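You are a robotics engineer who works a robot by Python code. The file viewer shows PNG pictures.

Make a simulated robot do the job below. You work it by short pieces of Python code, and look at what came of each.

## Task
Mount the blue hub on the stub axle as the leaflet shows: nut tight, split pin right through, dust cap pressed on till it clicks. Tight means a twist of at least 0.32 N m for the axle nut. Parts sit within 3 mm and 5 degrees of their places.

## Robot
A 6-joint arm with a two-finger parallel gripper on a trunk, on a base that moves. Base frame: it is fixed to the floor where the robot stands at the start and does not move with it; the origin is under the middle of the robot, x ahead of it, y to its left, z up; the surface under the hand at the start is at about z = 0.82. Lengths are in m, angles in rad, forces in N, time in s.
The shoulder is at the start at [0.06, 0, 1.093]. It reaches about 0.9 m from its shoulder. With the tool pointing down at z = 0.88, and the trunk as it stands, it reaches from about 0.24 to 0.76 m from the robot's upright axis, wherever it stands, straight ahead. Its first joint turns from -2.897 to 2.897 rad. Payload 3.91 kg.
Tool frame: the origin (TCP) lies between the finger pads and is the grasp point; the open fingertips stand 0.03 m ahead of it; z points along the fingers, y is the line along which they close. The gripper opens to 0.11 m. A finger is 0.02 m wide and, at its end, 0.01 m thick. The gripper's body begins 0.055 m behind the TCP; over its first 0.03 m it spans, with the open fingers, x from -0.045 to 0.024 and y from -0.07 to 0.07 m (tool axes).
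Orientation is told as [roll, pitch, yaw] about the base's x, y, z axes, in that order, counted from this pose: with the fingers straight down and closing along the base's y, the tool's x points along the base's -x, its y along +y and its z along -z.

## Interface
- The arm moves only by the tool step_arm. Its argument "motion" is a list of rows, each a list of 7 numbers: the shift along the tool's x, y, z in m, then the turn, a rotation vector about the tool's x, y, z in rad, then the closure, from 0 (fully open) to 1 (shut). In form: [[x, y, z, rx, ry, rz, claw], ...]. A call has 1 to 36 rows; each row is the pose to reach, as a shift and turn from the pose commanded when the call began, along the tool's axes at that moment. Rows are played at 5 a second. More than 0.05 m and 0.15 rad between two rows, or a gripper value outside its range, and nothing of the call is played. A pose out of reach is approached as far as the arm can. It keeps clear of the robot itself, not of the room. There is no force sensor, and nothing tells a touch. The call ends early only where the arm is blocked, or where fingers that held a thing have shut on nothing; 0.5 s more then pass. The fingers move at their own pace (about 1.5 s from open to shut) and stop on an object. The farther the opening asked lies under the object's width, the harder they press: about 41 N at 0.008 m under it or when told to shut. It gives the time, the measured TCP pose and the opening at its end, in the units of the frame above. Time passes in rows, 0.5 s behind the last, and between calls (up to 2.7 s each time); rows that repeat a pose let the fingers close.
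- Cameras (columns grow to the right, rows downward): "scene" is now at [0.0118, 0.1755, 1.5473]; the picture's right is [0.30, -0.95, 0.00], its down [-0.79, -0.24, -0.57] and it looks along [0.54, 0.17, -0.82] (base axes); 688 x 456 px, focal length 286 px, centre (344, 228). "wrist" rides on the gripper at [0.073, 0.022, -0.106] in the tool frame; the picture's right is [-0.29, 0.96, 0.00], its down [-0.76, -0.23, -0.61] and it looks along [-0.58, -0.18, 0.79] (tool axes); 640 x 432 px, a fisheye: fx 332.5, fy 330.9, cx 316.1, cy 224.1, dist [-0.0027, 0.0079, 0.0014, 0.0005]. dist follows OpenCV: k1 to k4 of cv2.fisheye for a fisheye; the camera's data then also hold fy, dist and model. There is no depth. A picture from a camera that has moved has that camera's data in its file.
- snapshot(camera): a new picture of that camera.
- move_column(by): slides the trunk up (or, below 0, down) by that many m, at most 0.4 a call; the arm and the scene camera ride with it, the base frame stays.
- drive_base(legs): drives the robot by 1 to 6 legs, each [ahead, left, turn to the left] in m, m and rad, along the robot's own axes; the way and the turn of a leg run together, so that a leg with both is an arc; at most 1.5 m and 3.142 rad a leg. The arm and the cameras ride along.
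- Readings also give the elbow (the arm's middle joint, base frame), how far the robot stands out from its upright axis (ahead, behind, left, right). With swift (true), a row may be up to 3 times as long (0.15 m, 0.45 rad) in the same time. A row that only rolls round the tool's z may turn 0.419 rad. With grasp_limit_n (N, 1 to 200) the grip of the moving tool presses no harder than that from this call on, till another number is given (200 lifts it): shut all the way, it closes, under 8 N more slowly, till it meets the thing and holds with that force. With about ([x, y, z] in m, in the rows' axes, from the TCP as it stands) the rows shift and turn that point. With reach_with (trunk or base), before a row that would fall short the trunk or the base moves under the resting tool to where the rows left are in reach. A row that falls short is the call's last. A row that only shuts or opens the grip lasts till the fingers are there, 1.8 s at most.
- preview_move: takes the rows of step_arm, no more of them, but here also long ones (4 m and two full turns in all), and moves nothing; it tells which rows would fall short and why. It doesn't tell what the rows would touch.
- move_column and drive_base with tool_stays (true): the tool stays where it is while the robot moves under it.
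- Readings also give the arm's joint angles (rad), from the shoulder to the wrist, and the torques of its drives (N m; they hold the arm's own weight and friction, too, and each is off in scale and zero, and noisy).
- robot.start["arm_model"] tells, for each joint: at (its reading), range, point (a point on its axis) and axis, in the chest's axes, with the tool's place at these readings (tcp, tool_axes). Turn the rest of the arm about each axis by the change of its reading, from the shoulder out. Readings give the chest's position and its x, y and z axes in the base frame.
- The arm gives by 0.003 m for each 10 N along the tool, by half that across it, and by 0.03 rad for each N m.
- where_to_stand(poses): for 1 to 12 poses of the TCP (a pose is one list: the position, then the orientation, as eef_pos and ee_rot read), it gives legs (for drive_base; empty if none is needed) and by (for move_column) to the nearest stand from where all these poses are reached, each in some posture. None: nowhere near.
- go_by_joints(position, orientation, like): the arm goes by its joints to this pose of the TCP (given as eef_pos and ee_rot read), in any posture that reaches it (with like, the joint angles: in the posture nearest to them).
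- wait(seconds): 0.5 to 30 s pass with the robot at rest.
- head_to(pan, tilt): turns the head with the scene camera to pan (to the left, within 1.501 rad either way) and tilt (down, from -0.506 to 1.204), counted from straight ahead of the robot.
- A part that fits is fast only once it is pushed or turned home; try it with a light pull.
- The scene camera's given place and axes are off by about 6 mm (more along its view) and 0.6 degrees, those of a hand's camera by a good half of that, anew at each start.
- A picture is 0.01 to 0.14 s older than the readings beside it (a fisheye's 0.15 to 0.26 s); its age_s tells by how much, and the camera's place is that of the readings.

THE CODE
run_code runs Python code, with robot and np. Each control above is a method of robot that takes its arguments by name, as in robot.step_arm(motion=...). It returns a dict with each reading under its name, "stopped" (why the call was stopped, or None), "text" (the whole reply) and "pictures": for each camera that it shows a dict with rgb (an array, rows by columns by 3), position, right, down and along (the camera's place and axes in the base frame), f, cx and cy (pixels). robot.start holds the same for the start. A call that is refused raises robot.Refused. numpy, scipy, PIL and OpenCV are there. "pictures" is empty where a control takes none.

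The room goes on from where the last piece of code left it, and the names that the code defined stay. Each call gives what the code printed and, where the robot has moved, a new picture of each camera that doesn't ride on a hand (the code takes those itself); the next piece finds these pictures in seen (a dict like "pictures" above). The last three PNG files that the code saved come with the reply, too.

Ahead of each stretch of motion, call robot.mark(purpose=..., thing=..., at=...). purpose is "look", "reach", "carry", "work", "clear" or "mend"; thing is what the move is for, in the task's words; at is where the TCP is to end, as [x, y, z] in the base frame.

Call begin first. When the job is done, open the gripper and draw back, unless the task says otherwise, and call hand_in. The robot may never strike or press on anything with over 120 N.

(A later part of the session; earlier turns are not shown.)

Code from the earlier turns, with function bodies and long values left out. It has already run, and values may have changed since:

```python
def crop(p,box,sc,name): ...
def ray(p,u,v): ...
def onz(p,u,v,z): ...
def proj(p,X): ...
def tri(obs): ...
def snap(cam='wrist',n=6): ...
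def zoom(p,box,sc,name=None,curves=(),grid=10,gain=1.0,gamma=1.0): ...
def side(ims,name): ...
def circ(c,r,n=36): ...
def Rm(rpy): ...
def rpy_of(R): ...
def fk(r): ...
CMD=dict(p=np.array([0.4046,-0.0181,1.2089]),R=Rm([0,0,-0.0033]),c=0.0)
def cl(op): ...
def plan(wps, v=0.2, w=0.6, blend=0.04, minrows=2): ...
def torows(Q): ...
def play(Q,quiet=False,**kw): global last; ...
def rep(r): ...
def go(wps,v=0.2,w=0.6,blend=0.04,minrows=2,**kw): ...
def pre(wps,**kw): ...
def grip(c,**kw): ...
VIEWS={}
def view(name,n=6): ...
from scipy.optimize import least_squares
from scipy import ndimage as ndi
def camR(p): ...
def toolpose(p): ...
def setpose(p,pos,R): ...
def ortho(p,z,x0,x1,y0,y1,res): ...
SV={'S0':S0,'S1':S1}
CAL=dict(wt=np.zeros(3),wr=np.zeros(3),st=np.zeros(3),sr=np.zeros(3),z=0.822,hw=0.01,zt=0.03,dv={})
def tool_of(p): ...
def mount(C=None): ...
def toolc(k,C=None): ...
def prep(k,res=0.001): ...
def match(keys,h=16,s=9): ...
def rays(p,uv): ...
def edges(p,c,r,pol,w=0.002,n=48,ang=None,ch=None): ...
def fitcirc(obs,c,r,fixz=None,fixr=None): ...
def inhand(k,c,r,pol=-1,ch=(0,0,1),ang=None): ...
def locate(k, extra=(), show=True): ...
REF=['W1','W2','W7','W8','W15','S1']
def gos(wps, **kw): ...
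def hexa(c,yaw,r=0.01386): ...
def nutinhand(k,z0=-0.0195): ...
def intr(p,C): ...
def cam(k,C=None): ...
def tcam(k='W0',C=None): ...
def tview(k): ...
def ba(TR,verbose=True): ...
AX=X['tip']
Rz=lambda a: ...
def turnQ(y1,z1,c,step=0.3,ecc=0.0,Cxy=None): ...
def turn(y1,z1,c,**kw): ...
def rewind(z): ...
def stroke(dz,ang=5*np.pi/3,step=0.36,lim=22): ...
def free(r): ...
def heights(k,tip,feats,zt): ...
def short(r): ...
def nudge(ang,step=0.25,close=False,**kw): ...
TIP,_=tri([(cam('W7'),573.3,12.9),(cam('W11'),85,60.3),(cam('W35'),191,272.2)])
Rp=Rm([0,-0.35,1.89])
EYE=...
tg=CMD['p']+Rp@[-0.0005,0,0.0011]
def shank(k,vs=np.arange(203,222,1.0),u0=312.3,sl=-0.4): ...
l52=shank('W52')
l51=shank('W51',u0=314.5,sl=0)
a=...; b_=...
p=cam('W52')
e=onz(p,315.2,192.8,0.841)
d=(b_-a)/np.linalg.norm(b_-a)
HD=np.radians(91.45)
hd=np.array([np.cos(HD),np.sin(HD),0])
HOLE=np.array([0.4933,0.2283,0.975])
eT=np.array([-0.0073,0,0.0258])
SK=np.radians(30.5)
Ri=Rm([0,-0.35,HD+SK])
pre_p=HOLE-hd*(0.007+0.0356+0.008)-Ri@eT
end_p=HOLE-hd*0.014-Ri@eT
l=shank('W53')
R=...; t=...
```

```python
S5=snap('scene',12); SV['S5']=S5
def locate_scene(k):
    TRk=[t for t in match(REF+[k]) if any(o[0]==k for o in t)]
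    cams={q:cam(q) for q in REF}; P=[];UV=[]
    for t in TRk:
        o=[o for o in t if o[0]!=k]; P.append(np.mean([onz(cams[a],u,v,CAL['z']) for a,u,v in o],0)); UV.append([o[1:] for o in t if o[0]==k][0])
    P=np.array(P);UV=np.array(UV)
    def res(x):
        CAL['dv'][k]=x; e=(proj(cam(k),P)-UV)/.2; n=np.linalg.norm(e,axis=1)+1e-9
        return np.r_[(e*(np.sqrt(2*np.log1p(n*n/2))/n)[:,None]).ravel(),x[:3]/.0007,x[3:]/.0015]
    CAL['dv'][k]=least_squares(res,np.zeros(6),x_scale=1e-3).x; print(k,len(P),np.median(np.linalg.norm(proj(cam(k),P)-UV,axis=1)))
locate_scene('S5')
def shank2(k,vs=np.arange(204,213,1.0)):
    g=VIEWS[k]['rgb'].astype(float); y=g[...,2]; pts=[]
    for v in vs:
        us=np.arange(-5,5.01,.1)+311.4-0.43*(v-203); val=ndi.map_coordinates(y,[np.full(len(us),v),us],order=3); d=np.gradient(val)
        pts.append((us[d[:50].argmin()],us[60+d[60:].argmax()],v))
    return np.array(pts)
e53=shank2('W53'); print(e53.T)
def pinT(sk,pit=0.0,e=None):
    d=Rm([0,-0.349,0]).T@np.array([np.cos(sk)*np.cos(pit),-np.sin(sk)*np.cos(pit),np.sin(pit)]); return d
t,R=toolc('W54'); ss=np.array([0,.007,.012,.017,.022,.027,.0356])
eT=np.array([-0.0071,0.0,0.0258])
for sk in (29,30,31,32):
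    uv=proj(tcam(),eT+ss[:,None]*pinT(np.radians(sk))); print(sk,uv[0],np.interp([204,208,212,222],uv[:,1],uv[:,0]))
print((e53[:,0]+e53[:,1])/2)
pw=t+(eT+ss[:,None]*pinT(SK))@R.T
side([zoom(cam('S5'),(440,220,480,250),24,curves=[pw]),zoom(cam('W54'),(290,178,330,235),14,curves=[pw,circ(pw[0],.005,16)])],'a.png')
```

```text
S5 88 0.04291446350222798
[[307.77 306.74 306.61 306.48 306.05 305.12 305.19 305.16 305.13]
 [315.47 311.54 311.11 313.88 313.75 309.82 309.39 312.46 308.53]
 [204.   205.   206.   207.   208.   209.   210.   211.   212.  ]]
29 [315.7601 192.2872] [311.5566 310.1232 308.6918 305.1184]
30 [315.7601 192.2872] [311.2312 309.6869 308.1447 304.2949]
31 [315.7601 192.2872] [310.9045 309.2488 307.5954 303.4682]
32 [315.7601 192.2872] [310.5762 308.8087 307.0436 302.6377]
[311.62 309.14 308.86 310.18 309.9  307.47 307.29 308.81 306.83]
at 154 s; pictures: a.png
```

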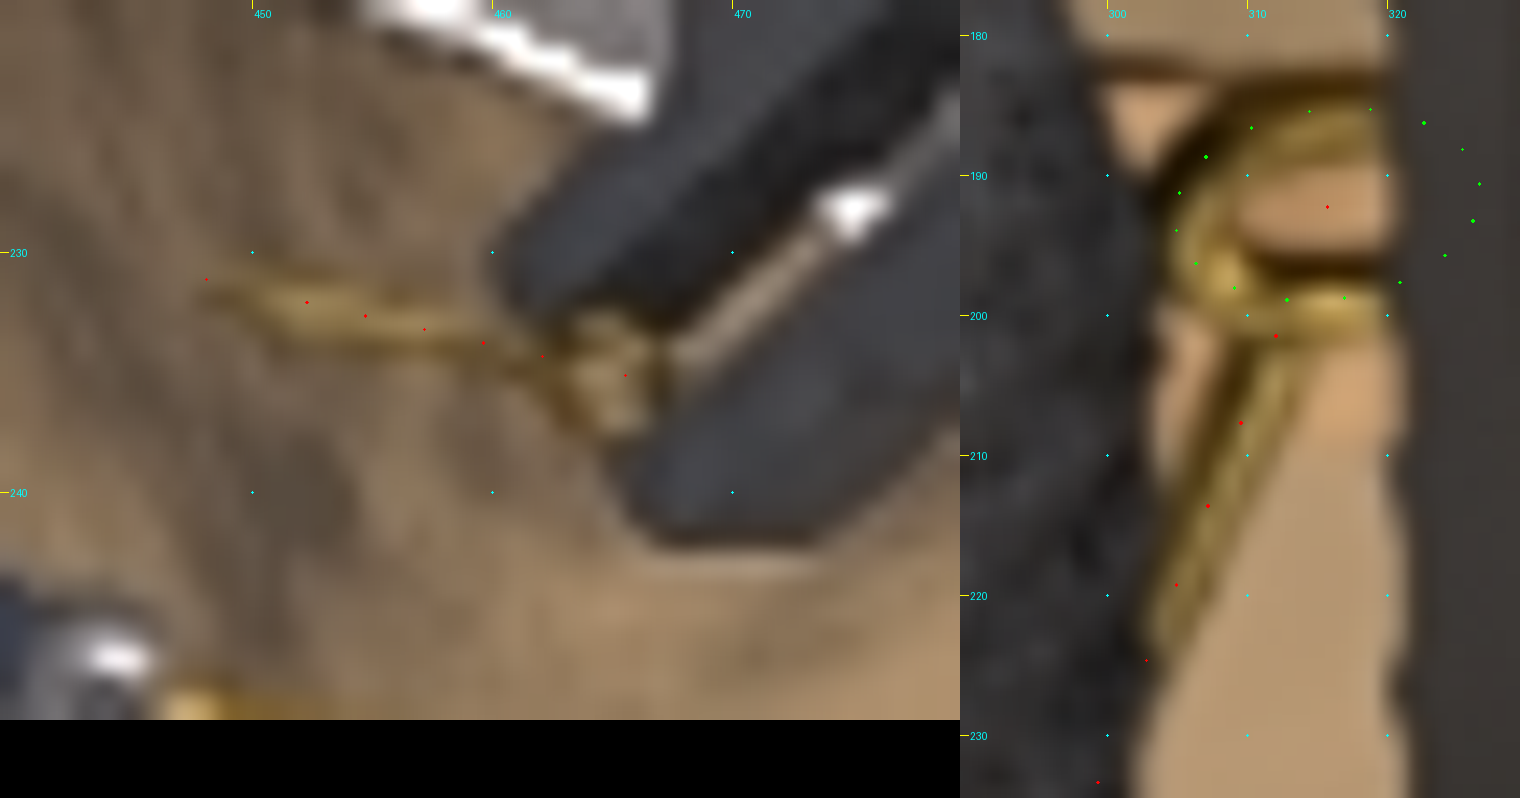

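```python
pre_p=HOLE+[0,0,0.0006]-hd*(0.007+0.0356+0.003)-Ri@eT
gos([(pre_p-hd*0.005+[0,0,0.004],Ri,None),(pre_p,Ri,None)],v=0.06,blend=0.004)
W55=view('W55',12); t,R=locate('W55'); S6=snap('scene',12); SV['S6']=S6; locate_scene('S6')
pw=t+(eT+ss[:,None]*pinT(SK))@R.T; print('tip-hole',(pw[-1]-HOLE)*1e3,'eye',(pw[0]-HOLE)*1e3)
side([zoom(cam('S6'),(420,232,464,268),22,curves=[pw,circ(AX,.0056,12)]),zoom(cam('W55'),(285,178,335,262),11,gamma=.7,curves=[pw,circ(AX,.0056,12),HOLE-hd*.007,circ([*AX[:2],.9465],.025,48)])],'a.png')
```

```text
t 156.2 cmd [0.5027 0.1695 0.9974] [-0.     -0.35    2.1284] 
  eef-cmd mm [ 0.2 -0.1 -1.9] fk-cmd [-0.3  0.   0.1] rot [0.005, -0.352, 2.123] fkrot [ 0.0051 -0.3528  2.1235] open 0.0116 
  q [0.079, 0.503, 0.0, 1.758, 0.311, 1.119, -2.377] tau [0.77, -13.28, 0.15, -4.57, 0.23, 0.19, -0.09] chest [0.0926, 0.1423, 1.0936]
W55 n 22 med 0.09 tcp [0.5033 0.1686 0.9964] -cmd [ 0.6 -0.9 -1. ] rpy [ 0.0038 -0.3517  2.1252] sd [0.4  0.33 0.34]
S6 62 0.042562574802190015
tip-hole [  0.8989 -10.9046  -0.3859] eye [  1.733  -46.4948  -0.4031]
at 156 s; pictures: scene, a.png
```

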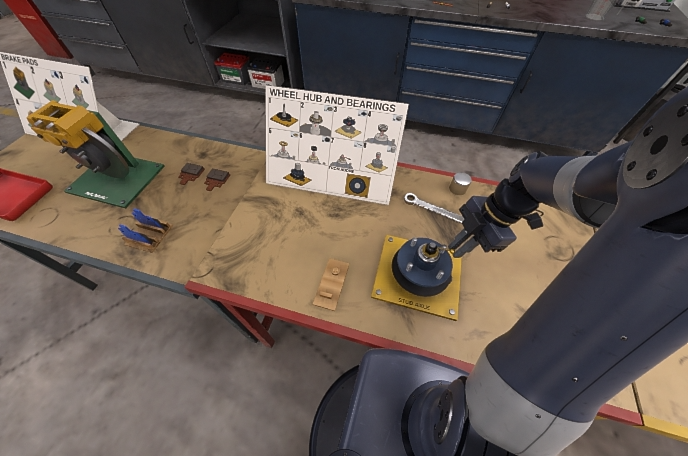

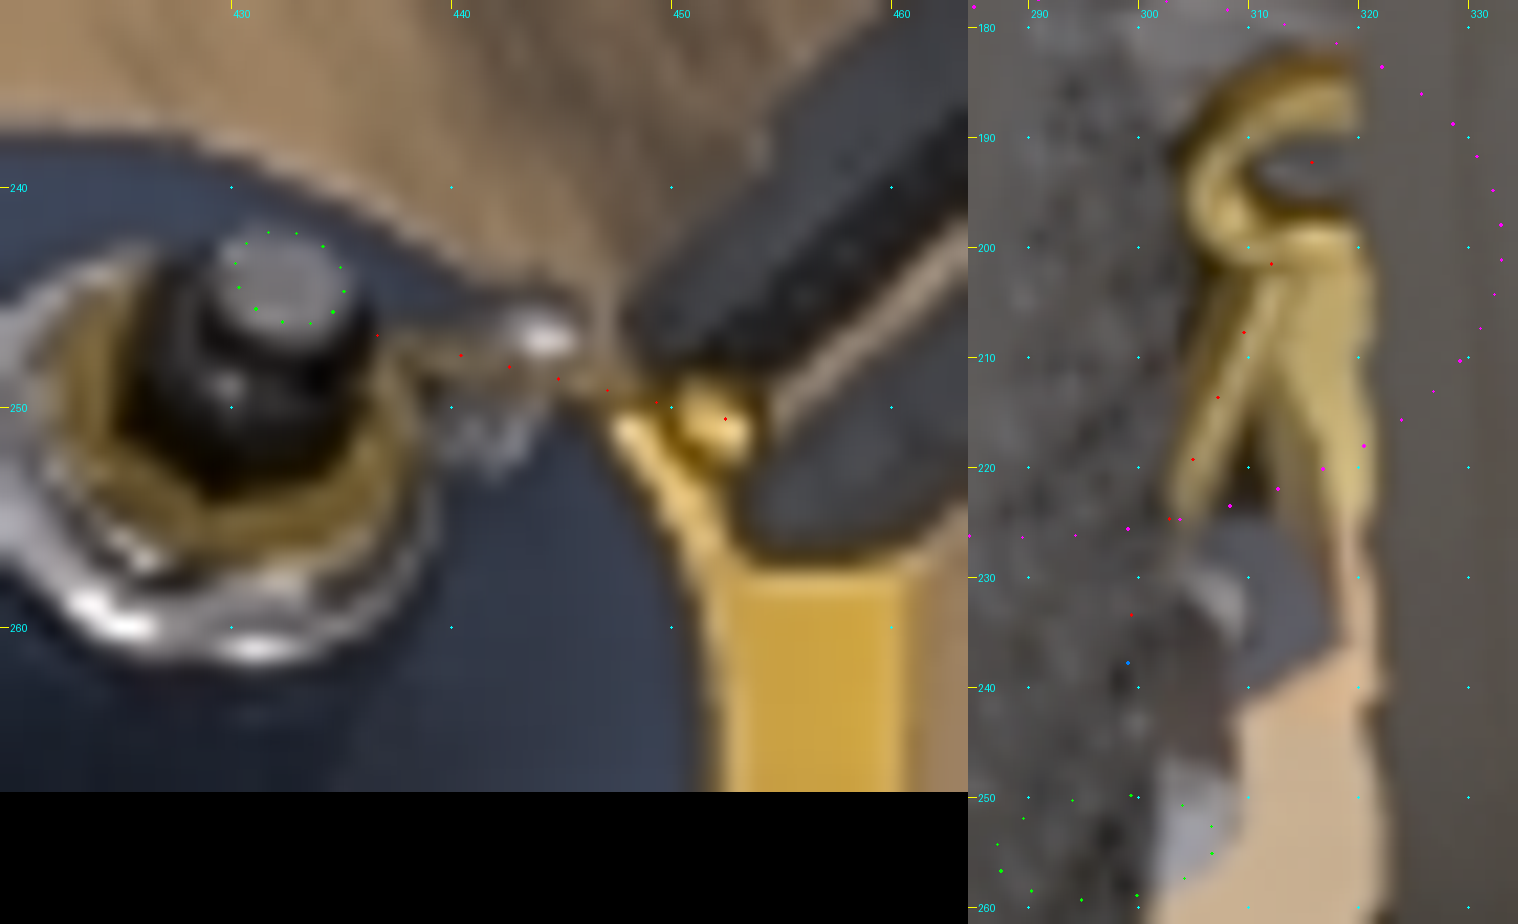

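```python
p1=CMD['p']+[-0.0004,0,0.0004]
robot.mark(purpose='work',thing='split pin',at=(p1+hd*0.032).tolist())
gos([(p1+hd*0.002,Ri,None),(p1+hd*0.011,Ri,None)],v=0.01,blend=0.001)
W56=view('W56',12); t,R=locate('W56'); print(shank('W56'))
pw=t+(eT+ss[:,None]*pinT(SK))@R.T; print('tip-hole',(pw[-1]-HOLE)*1e3,'eye',(pw[0]-HOLE)*1e3)
side([zoom(cam(k),(285,178,335,262),11,gamma=.7,curves=[proj(tcam(),eT+ss[:,None]*pinT(SK)),circ(AX,.0056,12),HOLE-hd*.007]) for k in('W55','W56')],'a.png')
```

```text
t 158.7 cmd [0.502  0.1805 0.9978] [-0.     -0.35    2.1284] 
  eef-cmd mm [ 0.3 -0.4 -1. ] fk-cmd [-0.3 -0.   0.1] rot [0.005, -0.352, 2.122] fkrot [ 0.003  -0.3505  2.123 ] open 0.0115 
  q [0.051, 0.497, 0.0, 1.765, 0.319, 1.108, -2.354] tau [0.41, -13.05, 0.15, -4.24, 0.08, 0.44, -0.07] chest [0.0927, 0.1424, 1.0936]
W56 n 21 med 0.11 tcp [0.5021 0.1793 0.9967] -cmd [ 0.1 -1.2 -1.1] rpy [ 0.0028 -0.3505  2.1244] sd [0.42 0.39 0.38]
[ -0.4084 313.2179]
tip-hole [-0.2561 -0.1926 -0.1197] eye [  0.5366 -35.7838  -0.1186]
at 159 s; pictures: scene, a.png
```

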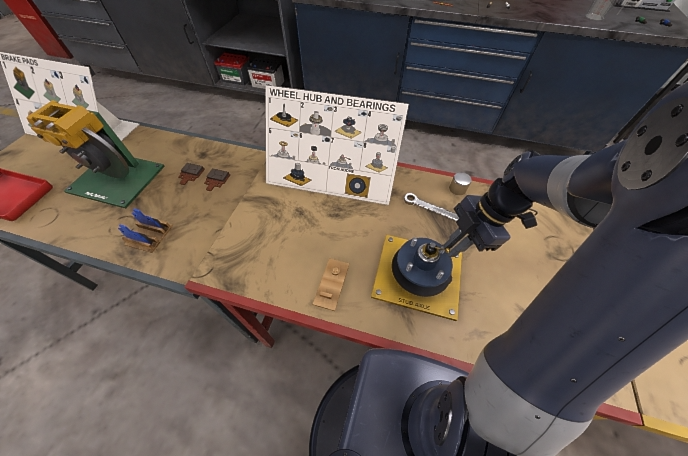

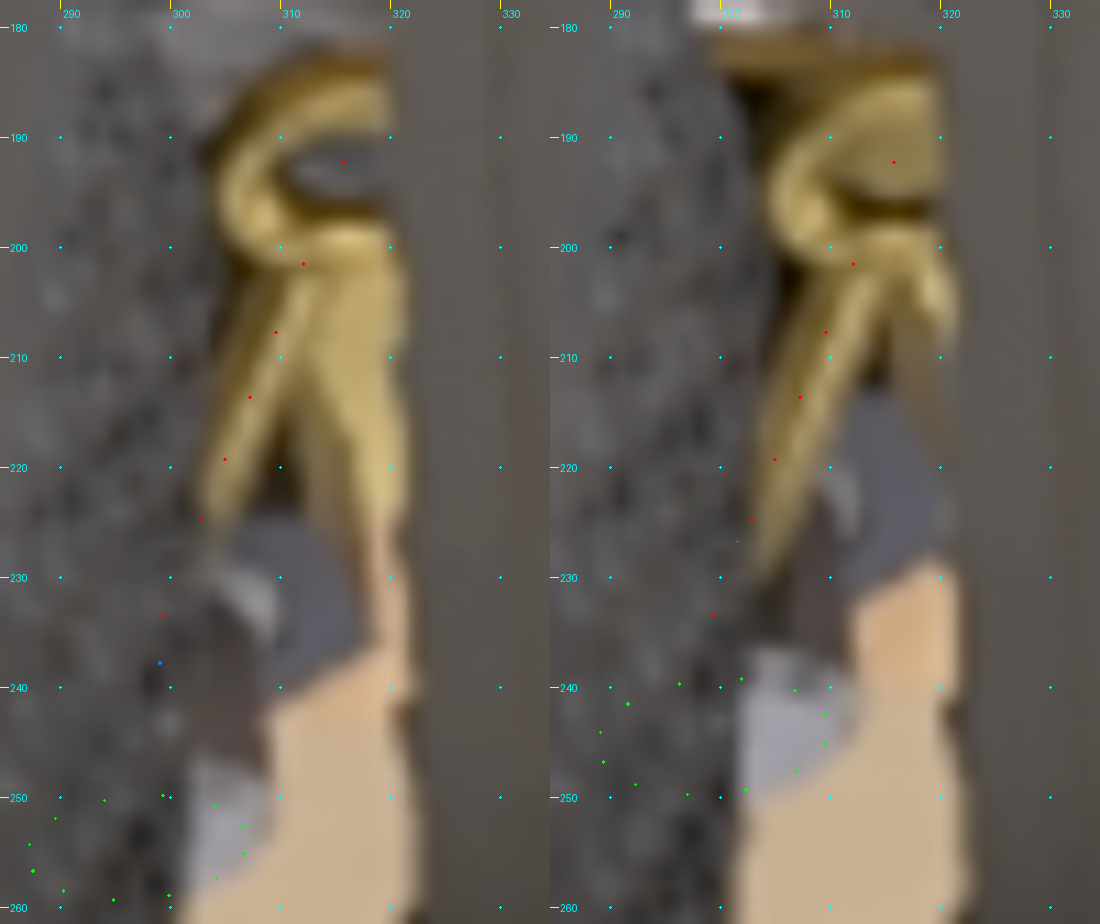

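```python
gos([(CMD['p']+hd*0.0218+[-0.0003,0,0],Ri,None)],v=0.015)
W57=view('W57',12); t,R=locate('W57'); S7=snap('scene',12); SV['S7']=S7; locate_scene('S7')
pw=t+(eT+ss[:,None]*pinT(SK))@R.T; print('tip-hole',(pw[-1]-HOLE)*1e3,'eye',(pw[0]-HOLE)*1e3)
side([zoom(cam('S7'),(412,230,452,266),22,curves=[pw,circ(AX,.0056,12)]),zoom(cam('W57'),(285,168,335,252),11,gamma=.7,curves=[pw,circ(AX,.0056,12),HOLE-hd*.007])],'a.png')
```

```text
t 161.2 cmd [0.5011 0.2023 0.9978] [-0.     -0.35    2.1284] 
  eef-cmd mm [-0.5  0.4 -0.5] fk-cmd [-0.6  0.1  0.9] rot [0.001, -0.348, 2.125] fkrot [ 0.002 -0.348  2.123] open 0.0115 
  q [-0.007, 0.49, 0.0, 1.772, 0.333, 1.091, -2.306] tau [-0.53, -12.63, 0.0, -3.2, 0.33, 1.06, -0.12] chest [0.0929, 0.1422, 1.0936]
W57 n 24 med 0.15 tcp [0.5016 0.2008 0.9976] -cmd [ 0.4 -1.5 -0.2] rpy [ 0.0015 -0.3474  2.1237] sd [0.39 0.39 0.37]
S7 52 0.03280403448458709
tip-hole [-0.6403 21.2687  0.7328] eye [  0.1114 -14.3233   0.8063]
at 161 s; pictures: scene, a.png
```

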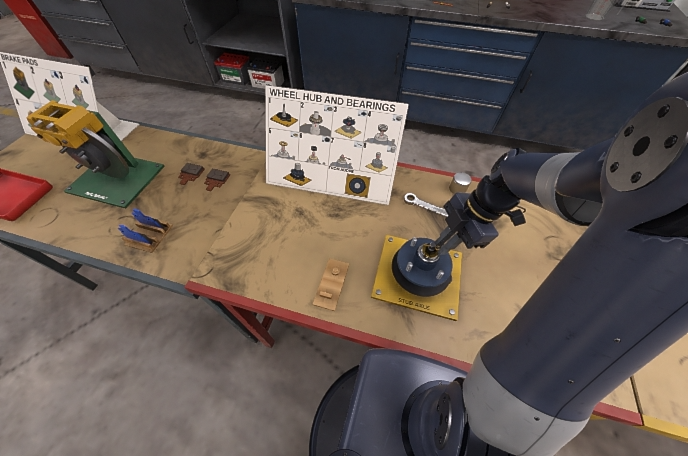

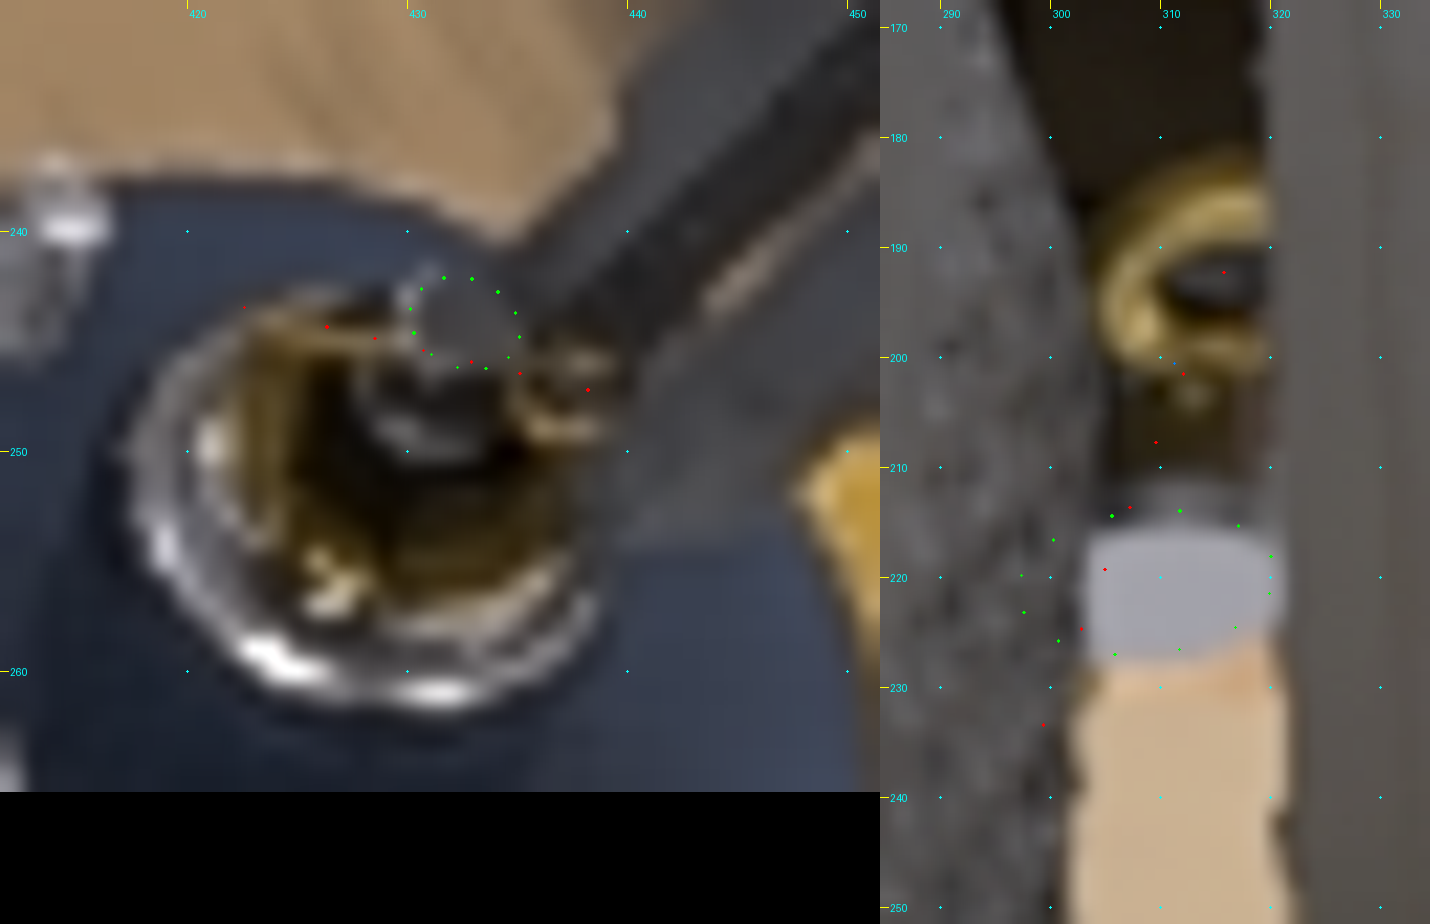

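```python
pn=CMD['p'].copy()
gos([(pn+hd*0.0014,Ri,None)],v=0.01)
W58=view('W58',12); t,R=locate('W58')
pw=t+(eT+ss[:,None]*pinT(SK))@R.T; print('tip-hole',(pw[-1]-HOLE)*1e3,'eye',(pw[0]-HOLE)*1e3)
side([zoom(cam(k),(285,168,335,240),12,gamma=.7) for k in('W57','W58')],'a.png')
```

```text
t 162.1 cmd [0.5011 0.2037 0.9978] [-0.     -0.35    2.1284] 
  eef-cmd mm [-0.5 -0.7 -0.4] fk-cmd [ 1.  -2.1  0.9] rot [-0.001, -0.346, 2.125] fkrot [ 0.0001 -0.3463  2.1232] open 0.0115 
  q [-0.009, 0.489, 0.0, 1.772, 0.333, 1.089, -2.304] tau [-2.5, -11.25, 0.01, -2.12, 0.85, 1.11, -0.08] chest [0.0941, 0.1408, 1.0933]
W58 n 24 med 0.11 tcp [0.5013 0.2011 0.9977] -cmd [ 0.2 -2.6 -0.1] rpy [ 0.0003 -0.3458  2.1237] sd [0.39 0.36 0.34]
tip-hole [-0.8245 21.5628  0.7507] eye [ -0.0879 -14.0295   0.853 ]
at 162 s; pictures: scene, a.png
```

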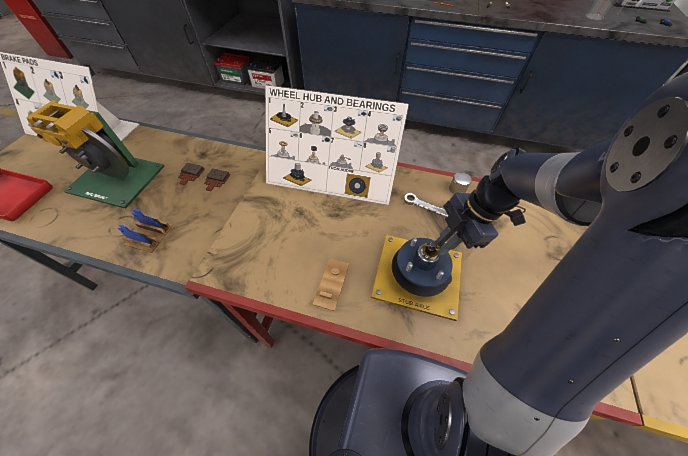

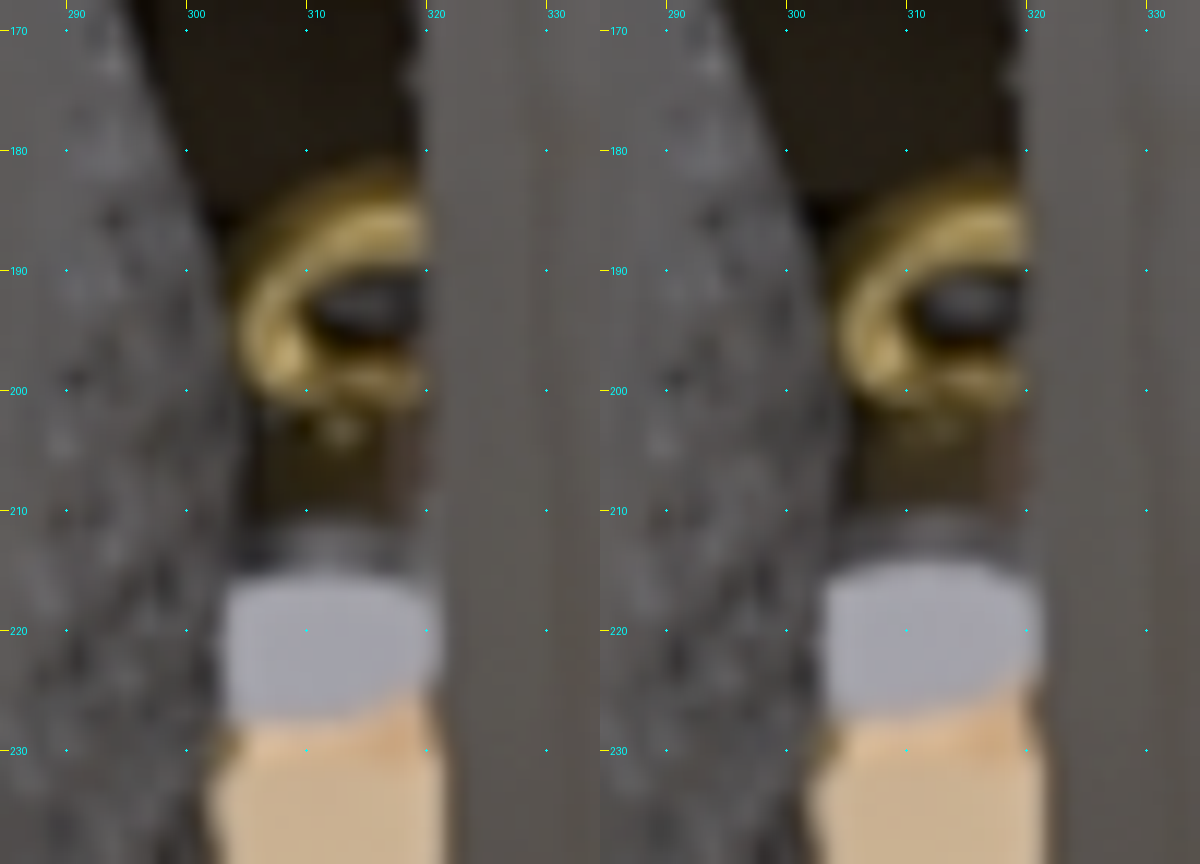

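```python
gos([(pn-hd*0.0012,Ri,None)],v=0.01)
W59=view('W59',12); t,R=locate('W59')
pw=t+(eT+ss[:,None]*pinT(SK))@R.T; print('tip-hole',(pw[-1]-HOLE)*1e3,'eye',(pw[0]-HOLE)*1e3)
side([zoom(cam(k),(285,168,335,240),12,gamma=.7) for k in('W58','W59')],'a.png')
```

```text
t 163.1 cmd [0.5012 0.2011 0.9978] [-0.     -0.35    2.1284] 
  eef-cmd mm [-0.8 -0.   0.1] fk-cmd [ 1.1 -0.6  0.6] rot [0.001, -0.35, 2.124] fkrot [-0.0009 -0.3517  2.1237] open 0.0115 
  q [-0.002, 0.492, 0.0, 1.77, 0.337, 1.093, -2.313] tau [0.61, -11.55, 0.21, -3.44, -0.2, 0.57, -0.12] chest [0.0939, 0.1413, 1.0933]
W59 n 24 med 0.15 tcp [0.5013 0.2005 0.9975] -cmd [ 0.1 -0.6 -0.3] rpy [-0.0001 -0.3502  2.1237] sd [0.39 0.37 0.35]
tip-hole [-0.8732 21.0002  0.7425] eye [ -0.1427 -14.5923   0.7053]
at 163 s; pictures: scene, a.png
```

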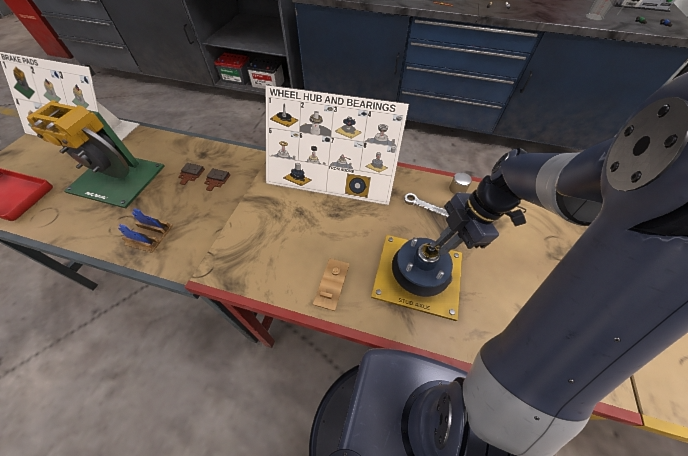

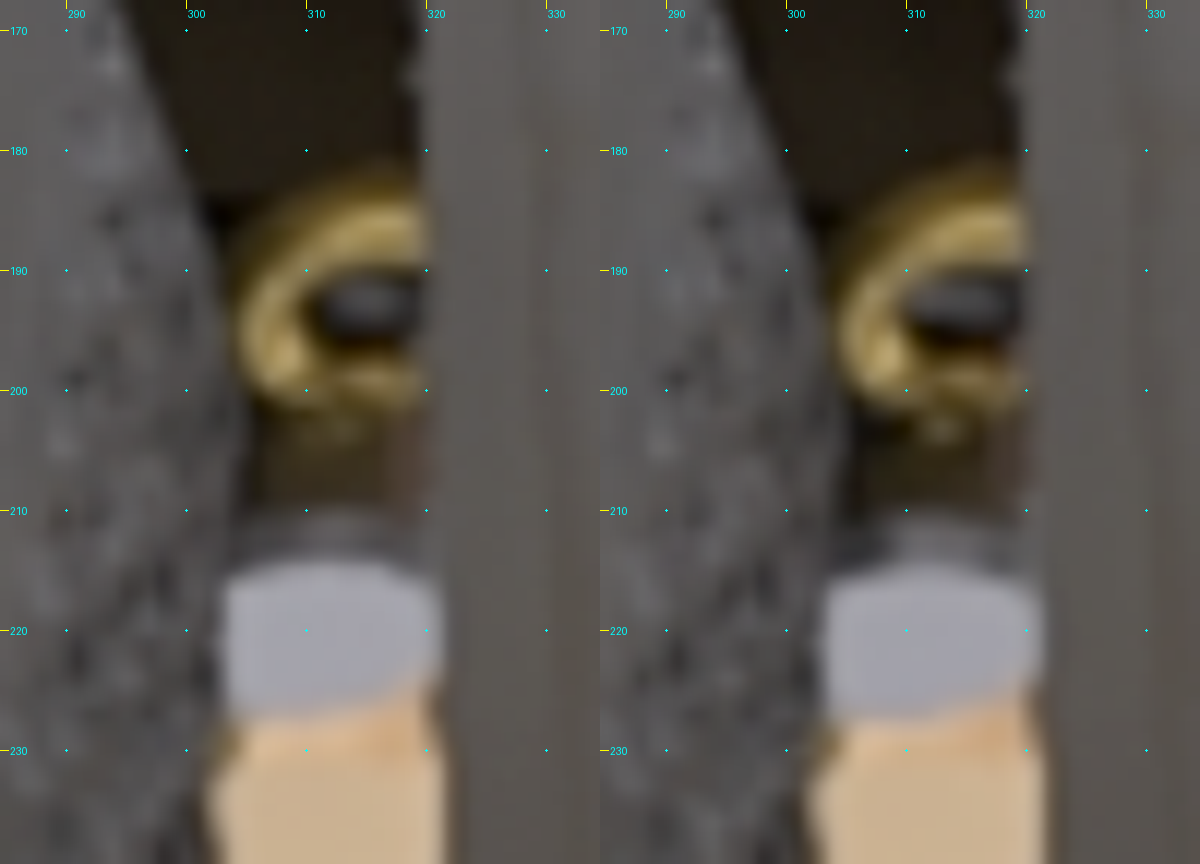

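```python
CP=np.array([0.853,0.150,0.866])
def capc(c,r=0.027,h=None): return [circ([c[0],c[1],CAL['z']],r,24),circ(c-[0,0,0.003],r,24)]
CP,_=tri([(cam('S0'),423.7,151.3),(cam('S1'),462,178),(cam('W19'),615,146)]);print(CP,_)
side([zoom(cam('W19'),(535,75,640,195),8,curves=capc(CP)),zoom(cam('S7'),(443,165,478,200),20,curves=capc(CP))],'a.png')
for pit in (0,-0.06,-0.12):
    pre([([0.51,0.18,1.05],Ri,None),([0.75,0.15,1.0],Rm([0,pit,0.4]),None),([CP[0],CP[1],0.93],Rm([0,pit,0]),None),([CP[0],CP[1],0.865],None,None)])
```

```text
[0.8501 0.1516 0.8683] [array([-0. , -0.1]), array([-0. ,  0.3]), array([0.2, 0.5])]
23 every row is in reach
23 every row is in reach
23 every row is in reach
at 163 s; pictures: scene, a.png
```

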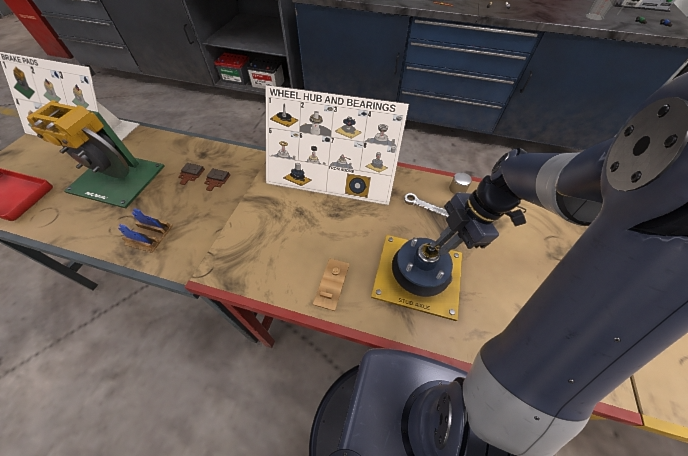

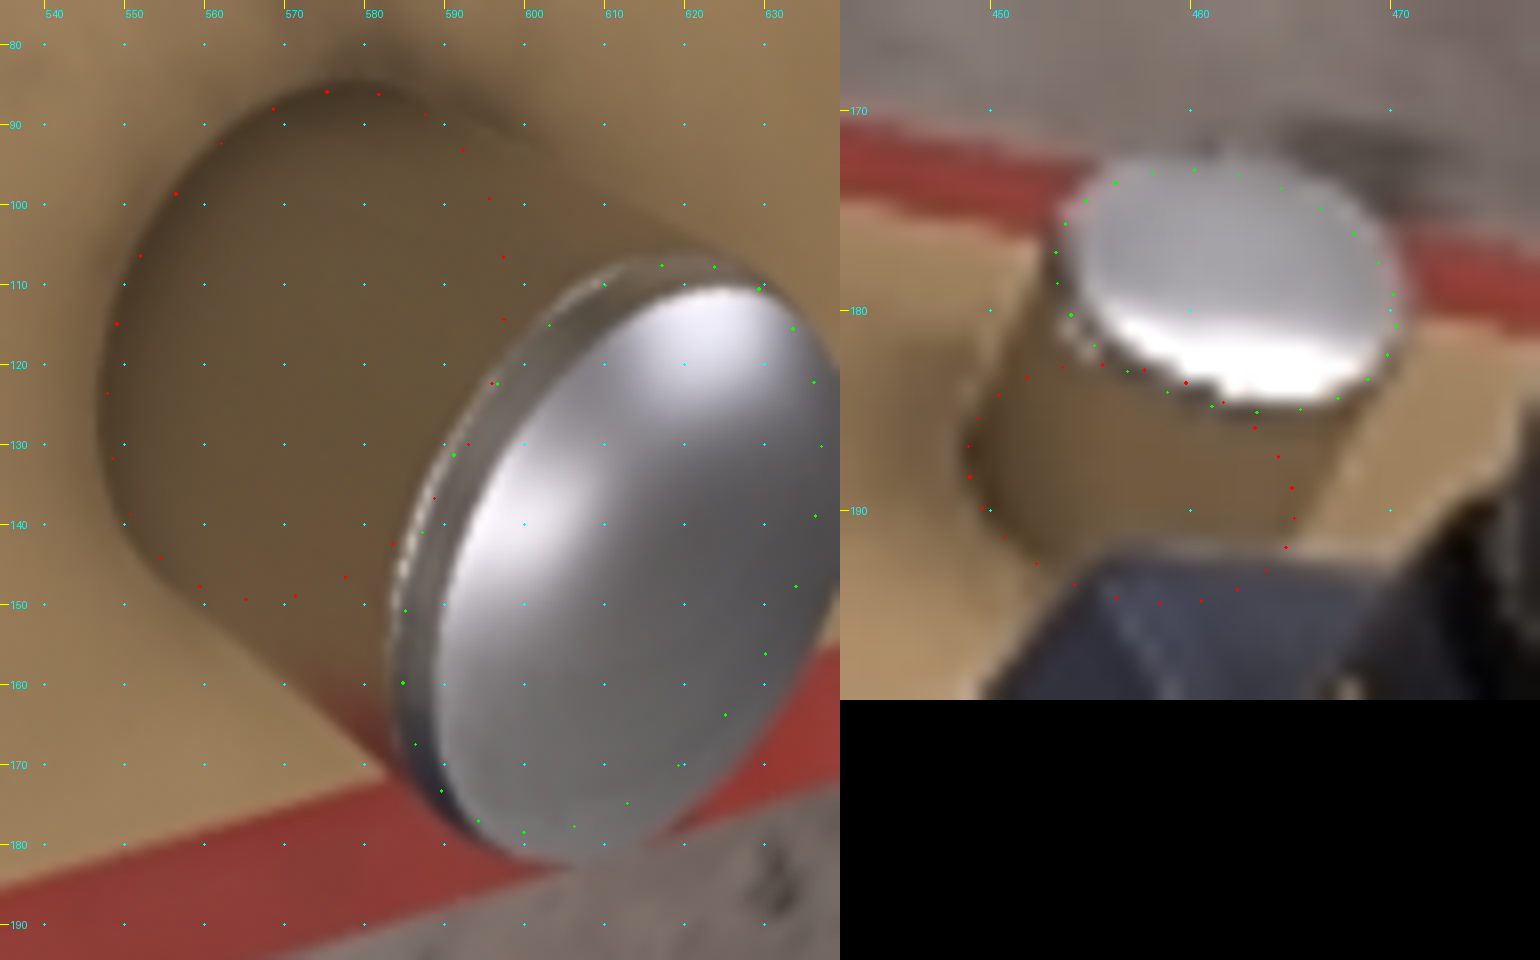

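```python
robot.mark(purpose='clear',thing='split pin',at=[0.515,0.178,1.05])
p0=pn-hd*0.0003
play([(p0,Ri,1.0),(p0,Ri,cl(0.03))])
W60=view('W60',10)
zoom(cam('W60'),(265,150,365,255),9,'b.png',gamma=.7)
Rc=Rm([0,-0.05,0.0]); tgc=np.array([0.850,0.1516,0.851])-Rc@[0,0,0.011]
robot.mark(purpose='reach',thing='dust cap',at=tgc.tolist())
gos([([0.512,0.182,1.035],Ri,cl(0.035)),([0.53,0.17,1.06],Rm([0,-0.32,1.85]),cl(0.05)),([0.76,0.152,1.0],Rm([0,-0.1,0.35]),cl(0.085)),([0.847,0.1516,0.935],Rc,cl(0.085))],v=0.16,w=0.7,blend=0.03)
W61=view('W61',10); t,R=locate('W61')
zoom(cam('W61'),(210,60,430,260),5,'a.png',grid=20,curves=capc(CP,.028))
S8=snap('scene',12); SV['S8']=S8; locate_scene('S8'); zoom(cam('S8'),(412,230,452,266),22,'c.png',curves=[HOLE+hd*np.array([[-.0138],[.0218]])])
```

```text
t 163.8 cmd [0.5011 0.202  0.9978] [-0.     -0.35    2.1284] 
  eef-cmd mm [-1.9  0.1 -0.6] fk-cmd [-0.3 -0.7  0.1] rot [0.003, -0.35, 2.124] fkrot [-0.0005 -0.3505  2.1235] open 0.0294 
  q [-0.005, 0.49, 0.0, 1.775, 0.337, 1.089, -2.311] tau [0.41, -12.75, 0.0, -5.23, 0.15, 0.17, -0.04] chest [0.0938, 0.1412, 1.0932]
t 168.4 cmd [0.847  0.1516 0.935 ] [ 0.   -0.05 -0.  ] 
  eef-cmd mm [-0.4 -1.1 -1.7] fk-cmd [-0.3 -1.3  0. ] rot [0.0, -0.044, 0.004] fkrot [ 0.0003 -0.0462  0.0038] open 0.0831 
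  q [-0.017, 1.365, 0.0, 0.284, 0.0, 1.445, 0.01] tau [0.83, -26.77, 0.08, -6.95, 0.03, -0.15, -0.11] chest [0.0945, 0.1414, 1.0931]
W61 n 13 med 0.19 tcp [0.8446 0.1516 0.9348] -cmd [-2.4  0.  -0.2] rpy [ 0.0002 -0.0452  0.0038] sd [0.21 0.25 0.2 ]
S8 126 0.05392374434456022
at 168 s; pictures: scene, b.png, a.png, c.png
```

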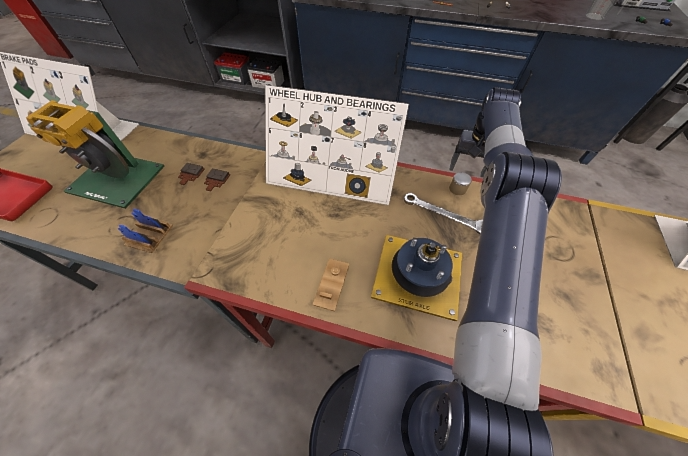

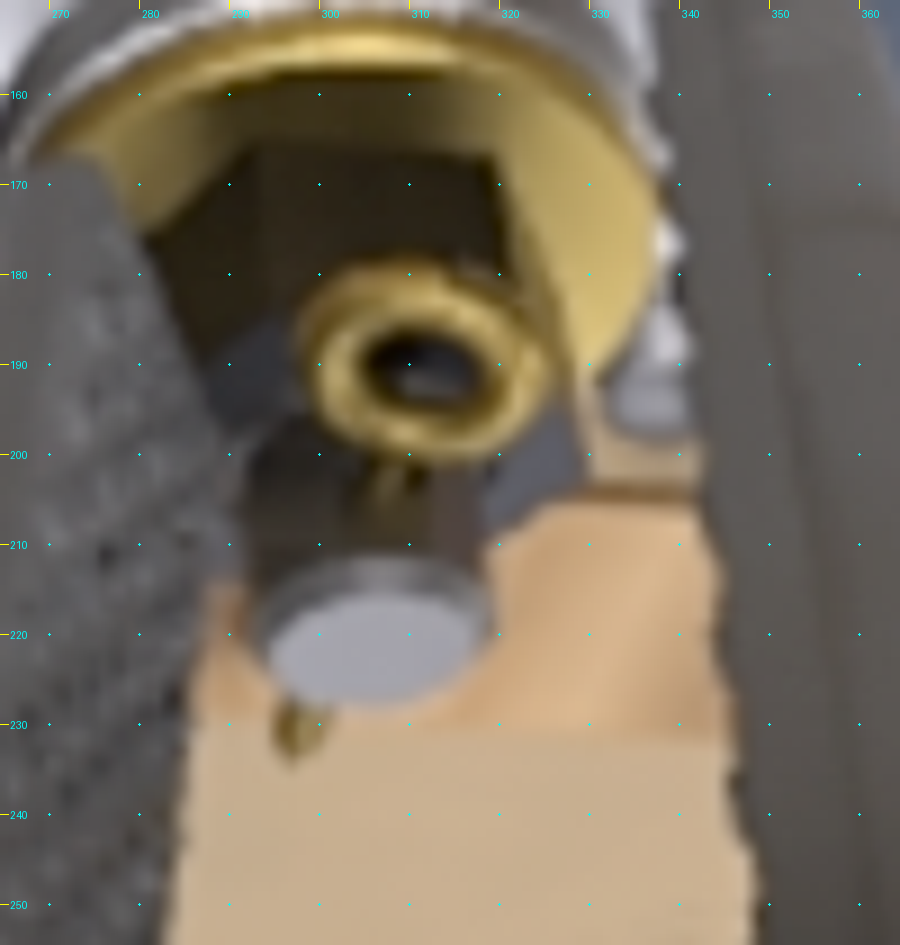

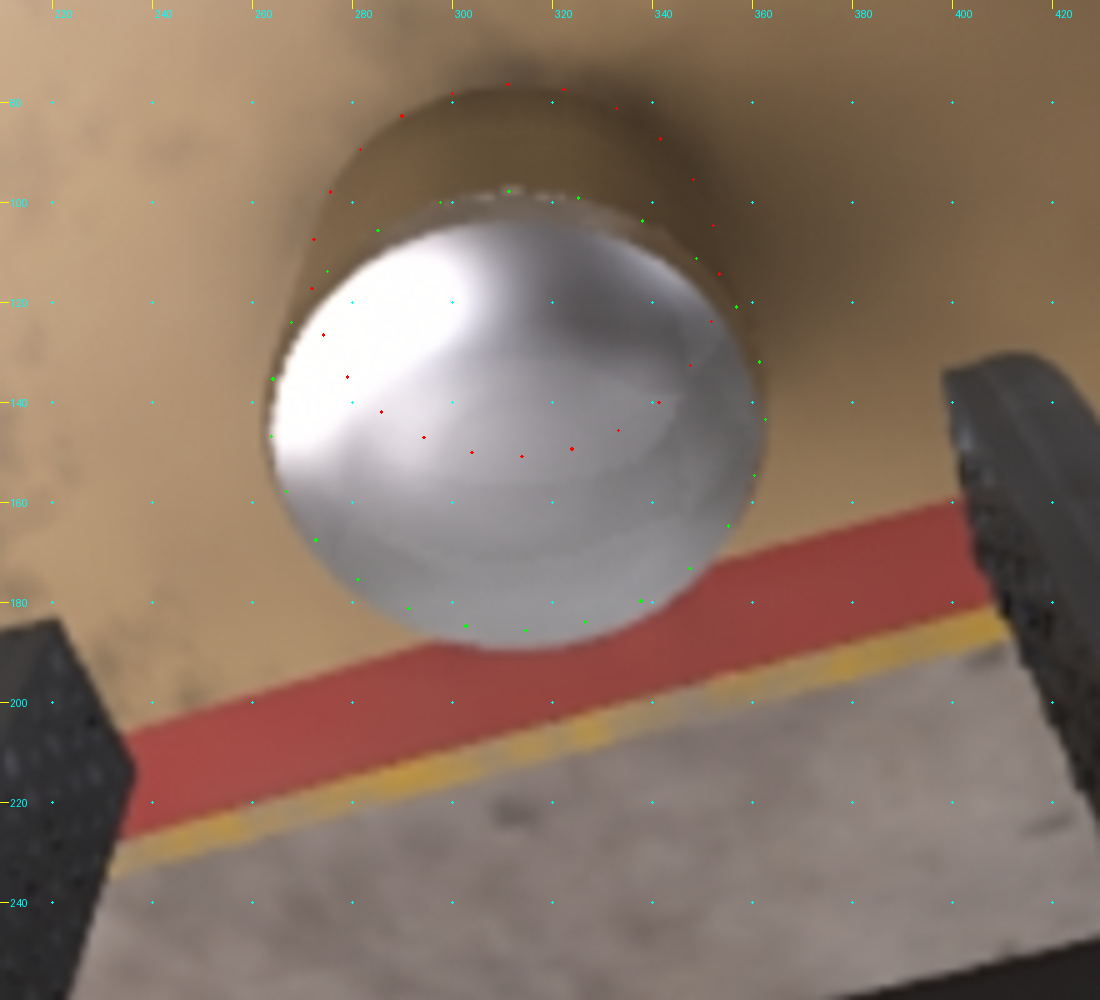

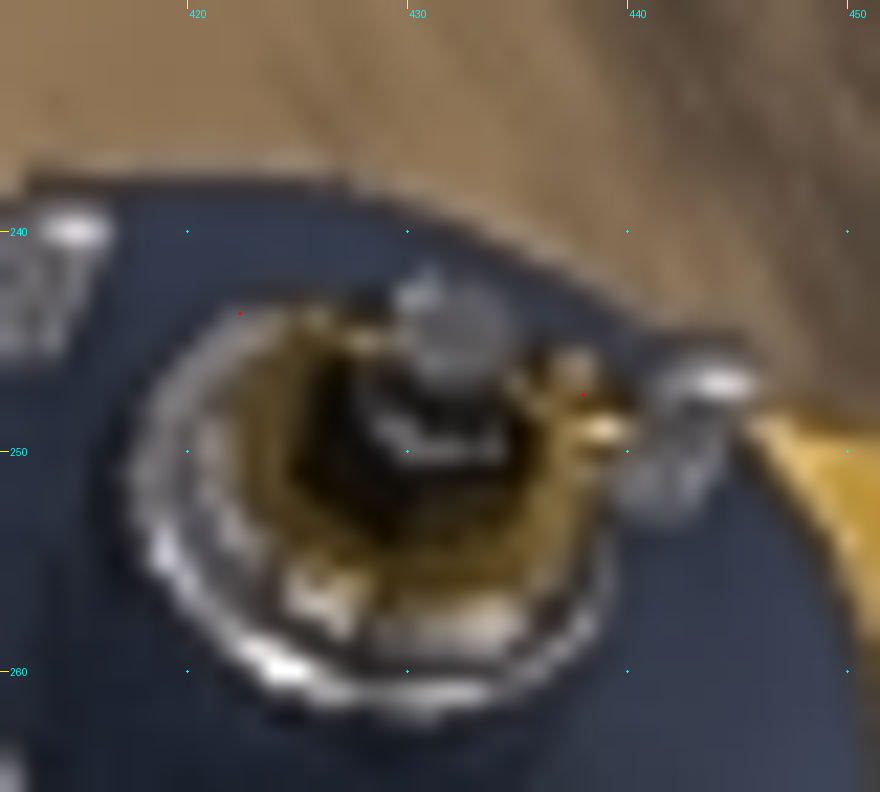

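```python
CP=np.array([0.8505,0.1516,0.8683])
tgc=np.array([0.8505+0.0018,0.1516,0.851])-Rc@[0,0,0.011]
gos([(tgc,Rc,cl(0.075))],v=0.08)
W62=view('W62',10); t,R=locate('W62'); print(CP-t)
zoom(cam('W62'),(210,90,430,290),5,'a.png',grid=20,curves=capc(CP,.028))
```

```text
t 170.9 cmd [0.8518 0.1516 0.862 ] [-0.   -0.05 -0.  ] 
  eef-cmd mm [-1.2 -0.9 -1.4] fk-cmd [-0.3 -1.2  0.5] rot [0.0, -0.045, -0.002] fkrot [ 0.0005 -0.0453 -0.0022] open 0.0745 
  q [-0.017, 1.496, 0.0, 0.232, 0.0, 1.367, 0.016] tau [0.67, -26.39, 0.07, -6.75, -0.03, -0.12, -0.07] chest [0.0944, 0.1414, 1.0932]
W62 n 9 med 0.32 tcp [0.8501 0.1507 0.8604] -cmd [-1.6 -0.9 -1.6] rpy [ 0.     -0.0451 -0.0013] sd [0.13 0.21 0.14]
[0.0004 0.0009 0.0079]
at 171 s; pictures: scene, a.png
```

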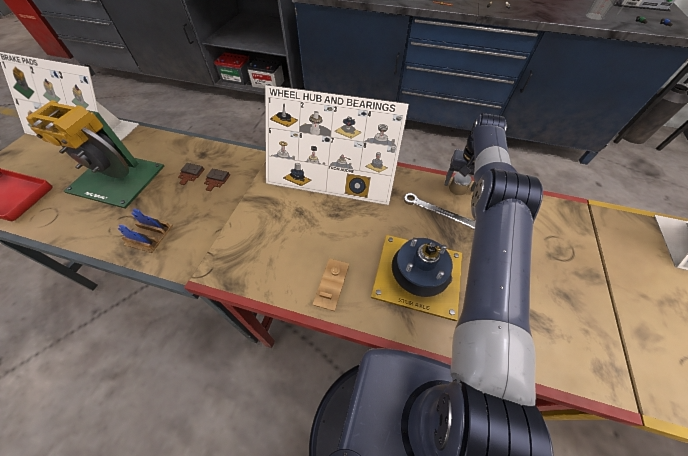

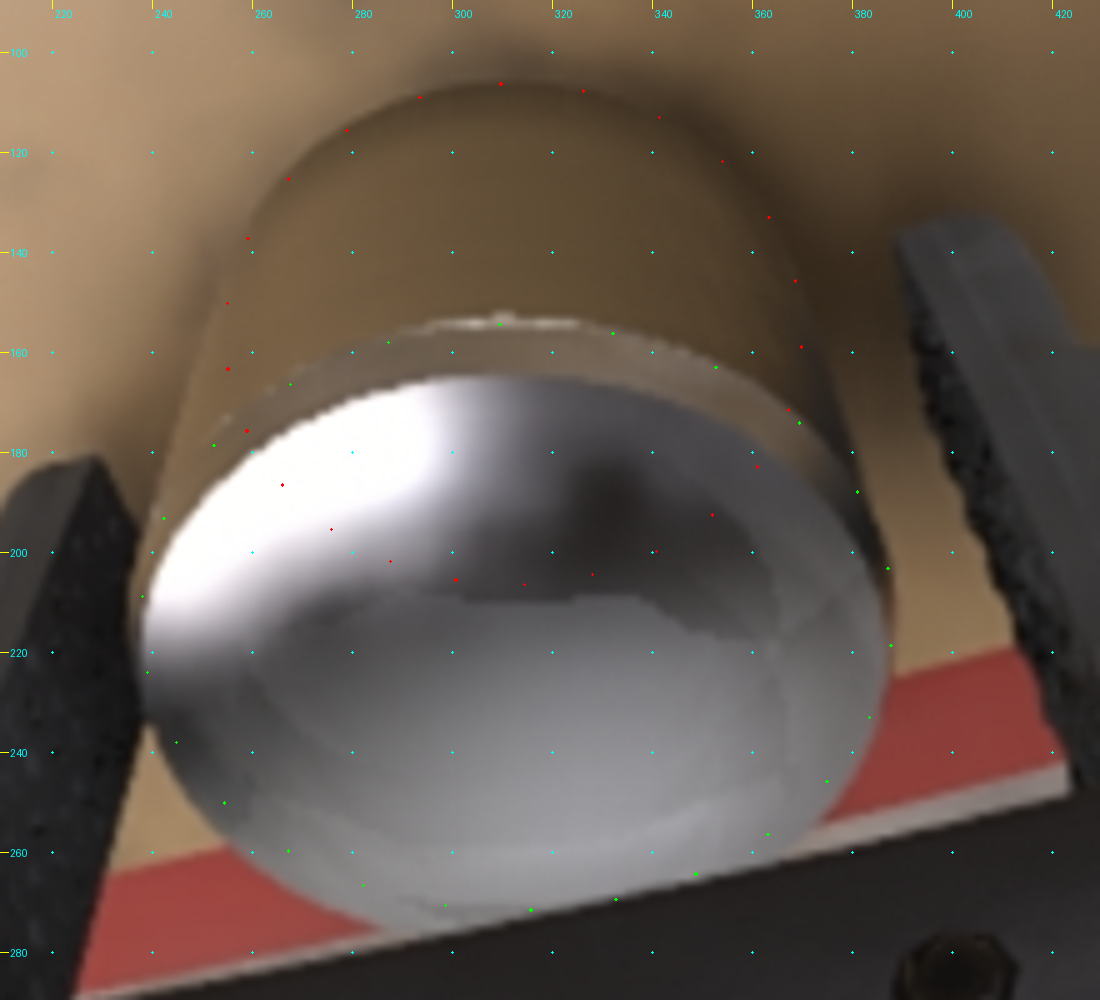

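```python
tg=CMD['p']+[0,0.0005,0]
r=play([(tg,Rc,cl(0.068)),(tg,Rc,1.0),(tg,Rc,1.0)],grasp_limit_n=200)
W63=view('W63',10); t63,R63=locate('W63')
if 0.05<r['opening']<0.059:
    robot.mark(purpose='carry',thing='dust cap',at=[0.493,0.2283,0.98])
    gos([([0.845,0.152,0.93],Rc,None),([0.68,0.195,1.05],Rc,None),([0.545,0.2283,1.045],Rc,None)],v=0.16,blend=0.05)
    W64=view('W64',10); t,R=locate('W64')
    u,v=proj(cam('W64'),HOLE)[0].astype(int)
    zoom(cam('W64'),(u-55,max(0,v-45),u+55,v+45),10,'a.png',gamma=.7,curves=[HOLE+hd*np.array([[-.0138],[.0218]]),circ(AX,.0056,12)])
    side([zoom(cam(k),(220,90,410,290),4.5,grid=20) for k in('W63','W64')],'b.png')
```

```text
t 172.6 cmd [0.8518 0.1521 0.862 ] [ 0.   -0.05  0.  ] 
  eef-cmd mm [-0.8 -0.5 -0.1] fk-cmd [-1.5 -1.7 -1.1] rot [0.0, -0.051, -0.002] fkrot [ 0.0006 -0.0471 -0.0032] open 0.0557 
  q [-0.017, 1.487, 0.0, 0.255, 0.0, 1.351, 0.017] tau [-0.1, -27.32, 0.07, -6.88, -0.07, -0.02, -0.02] chest [0.0946, 0.1414, 1.0931]
W63 n 9 med 0.27 tcp [0.8494 0.1518 0.8616] -cmd [-2.4 -0.3 -0.4] rpy [ 0.0006 -0.0479 -0.002 ] sd [0.14 0.22 0.14]
t 177.0 cmd [0.545  0.2283 1.045 ] [ 0.   -0.05  0.  ] 
  eef-cmd mm [-1.9 -0.9 -1.3] fk-cmd [-1.  -0.9  0.4] rot [0.0, -0.051, -0.002] fkrot [ 0.0008 -0.0502 -0.0021] open 0.0557 
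  q [-0.225, 0.394, 0.0, 1.689, -0.012, 1.009, 0.23] tau [0.76, -12.84, 0.12, -6.41, 0.02, -0.14, -0.08] chest [0.093, 0.1419, 1.0934]
W64 n 96 med 0.08 tcp [0.5423 0.2283 1.0446] -cmd [-2.7 -0.  -0.4] rpy [-0.0005 -0.0488 -0.0022] sd [0.22 0.3  0.15]
at 177 s; pictures: scene, a.png, b.png
```

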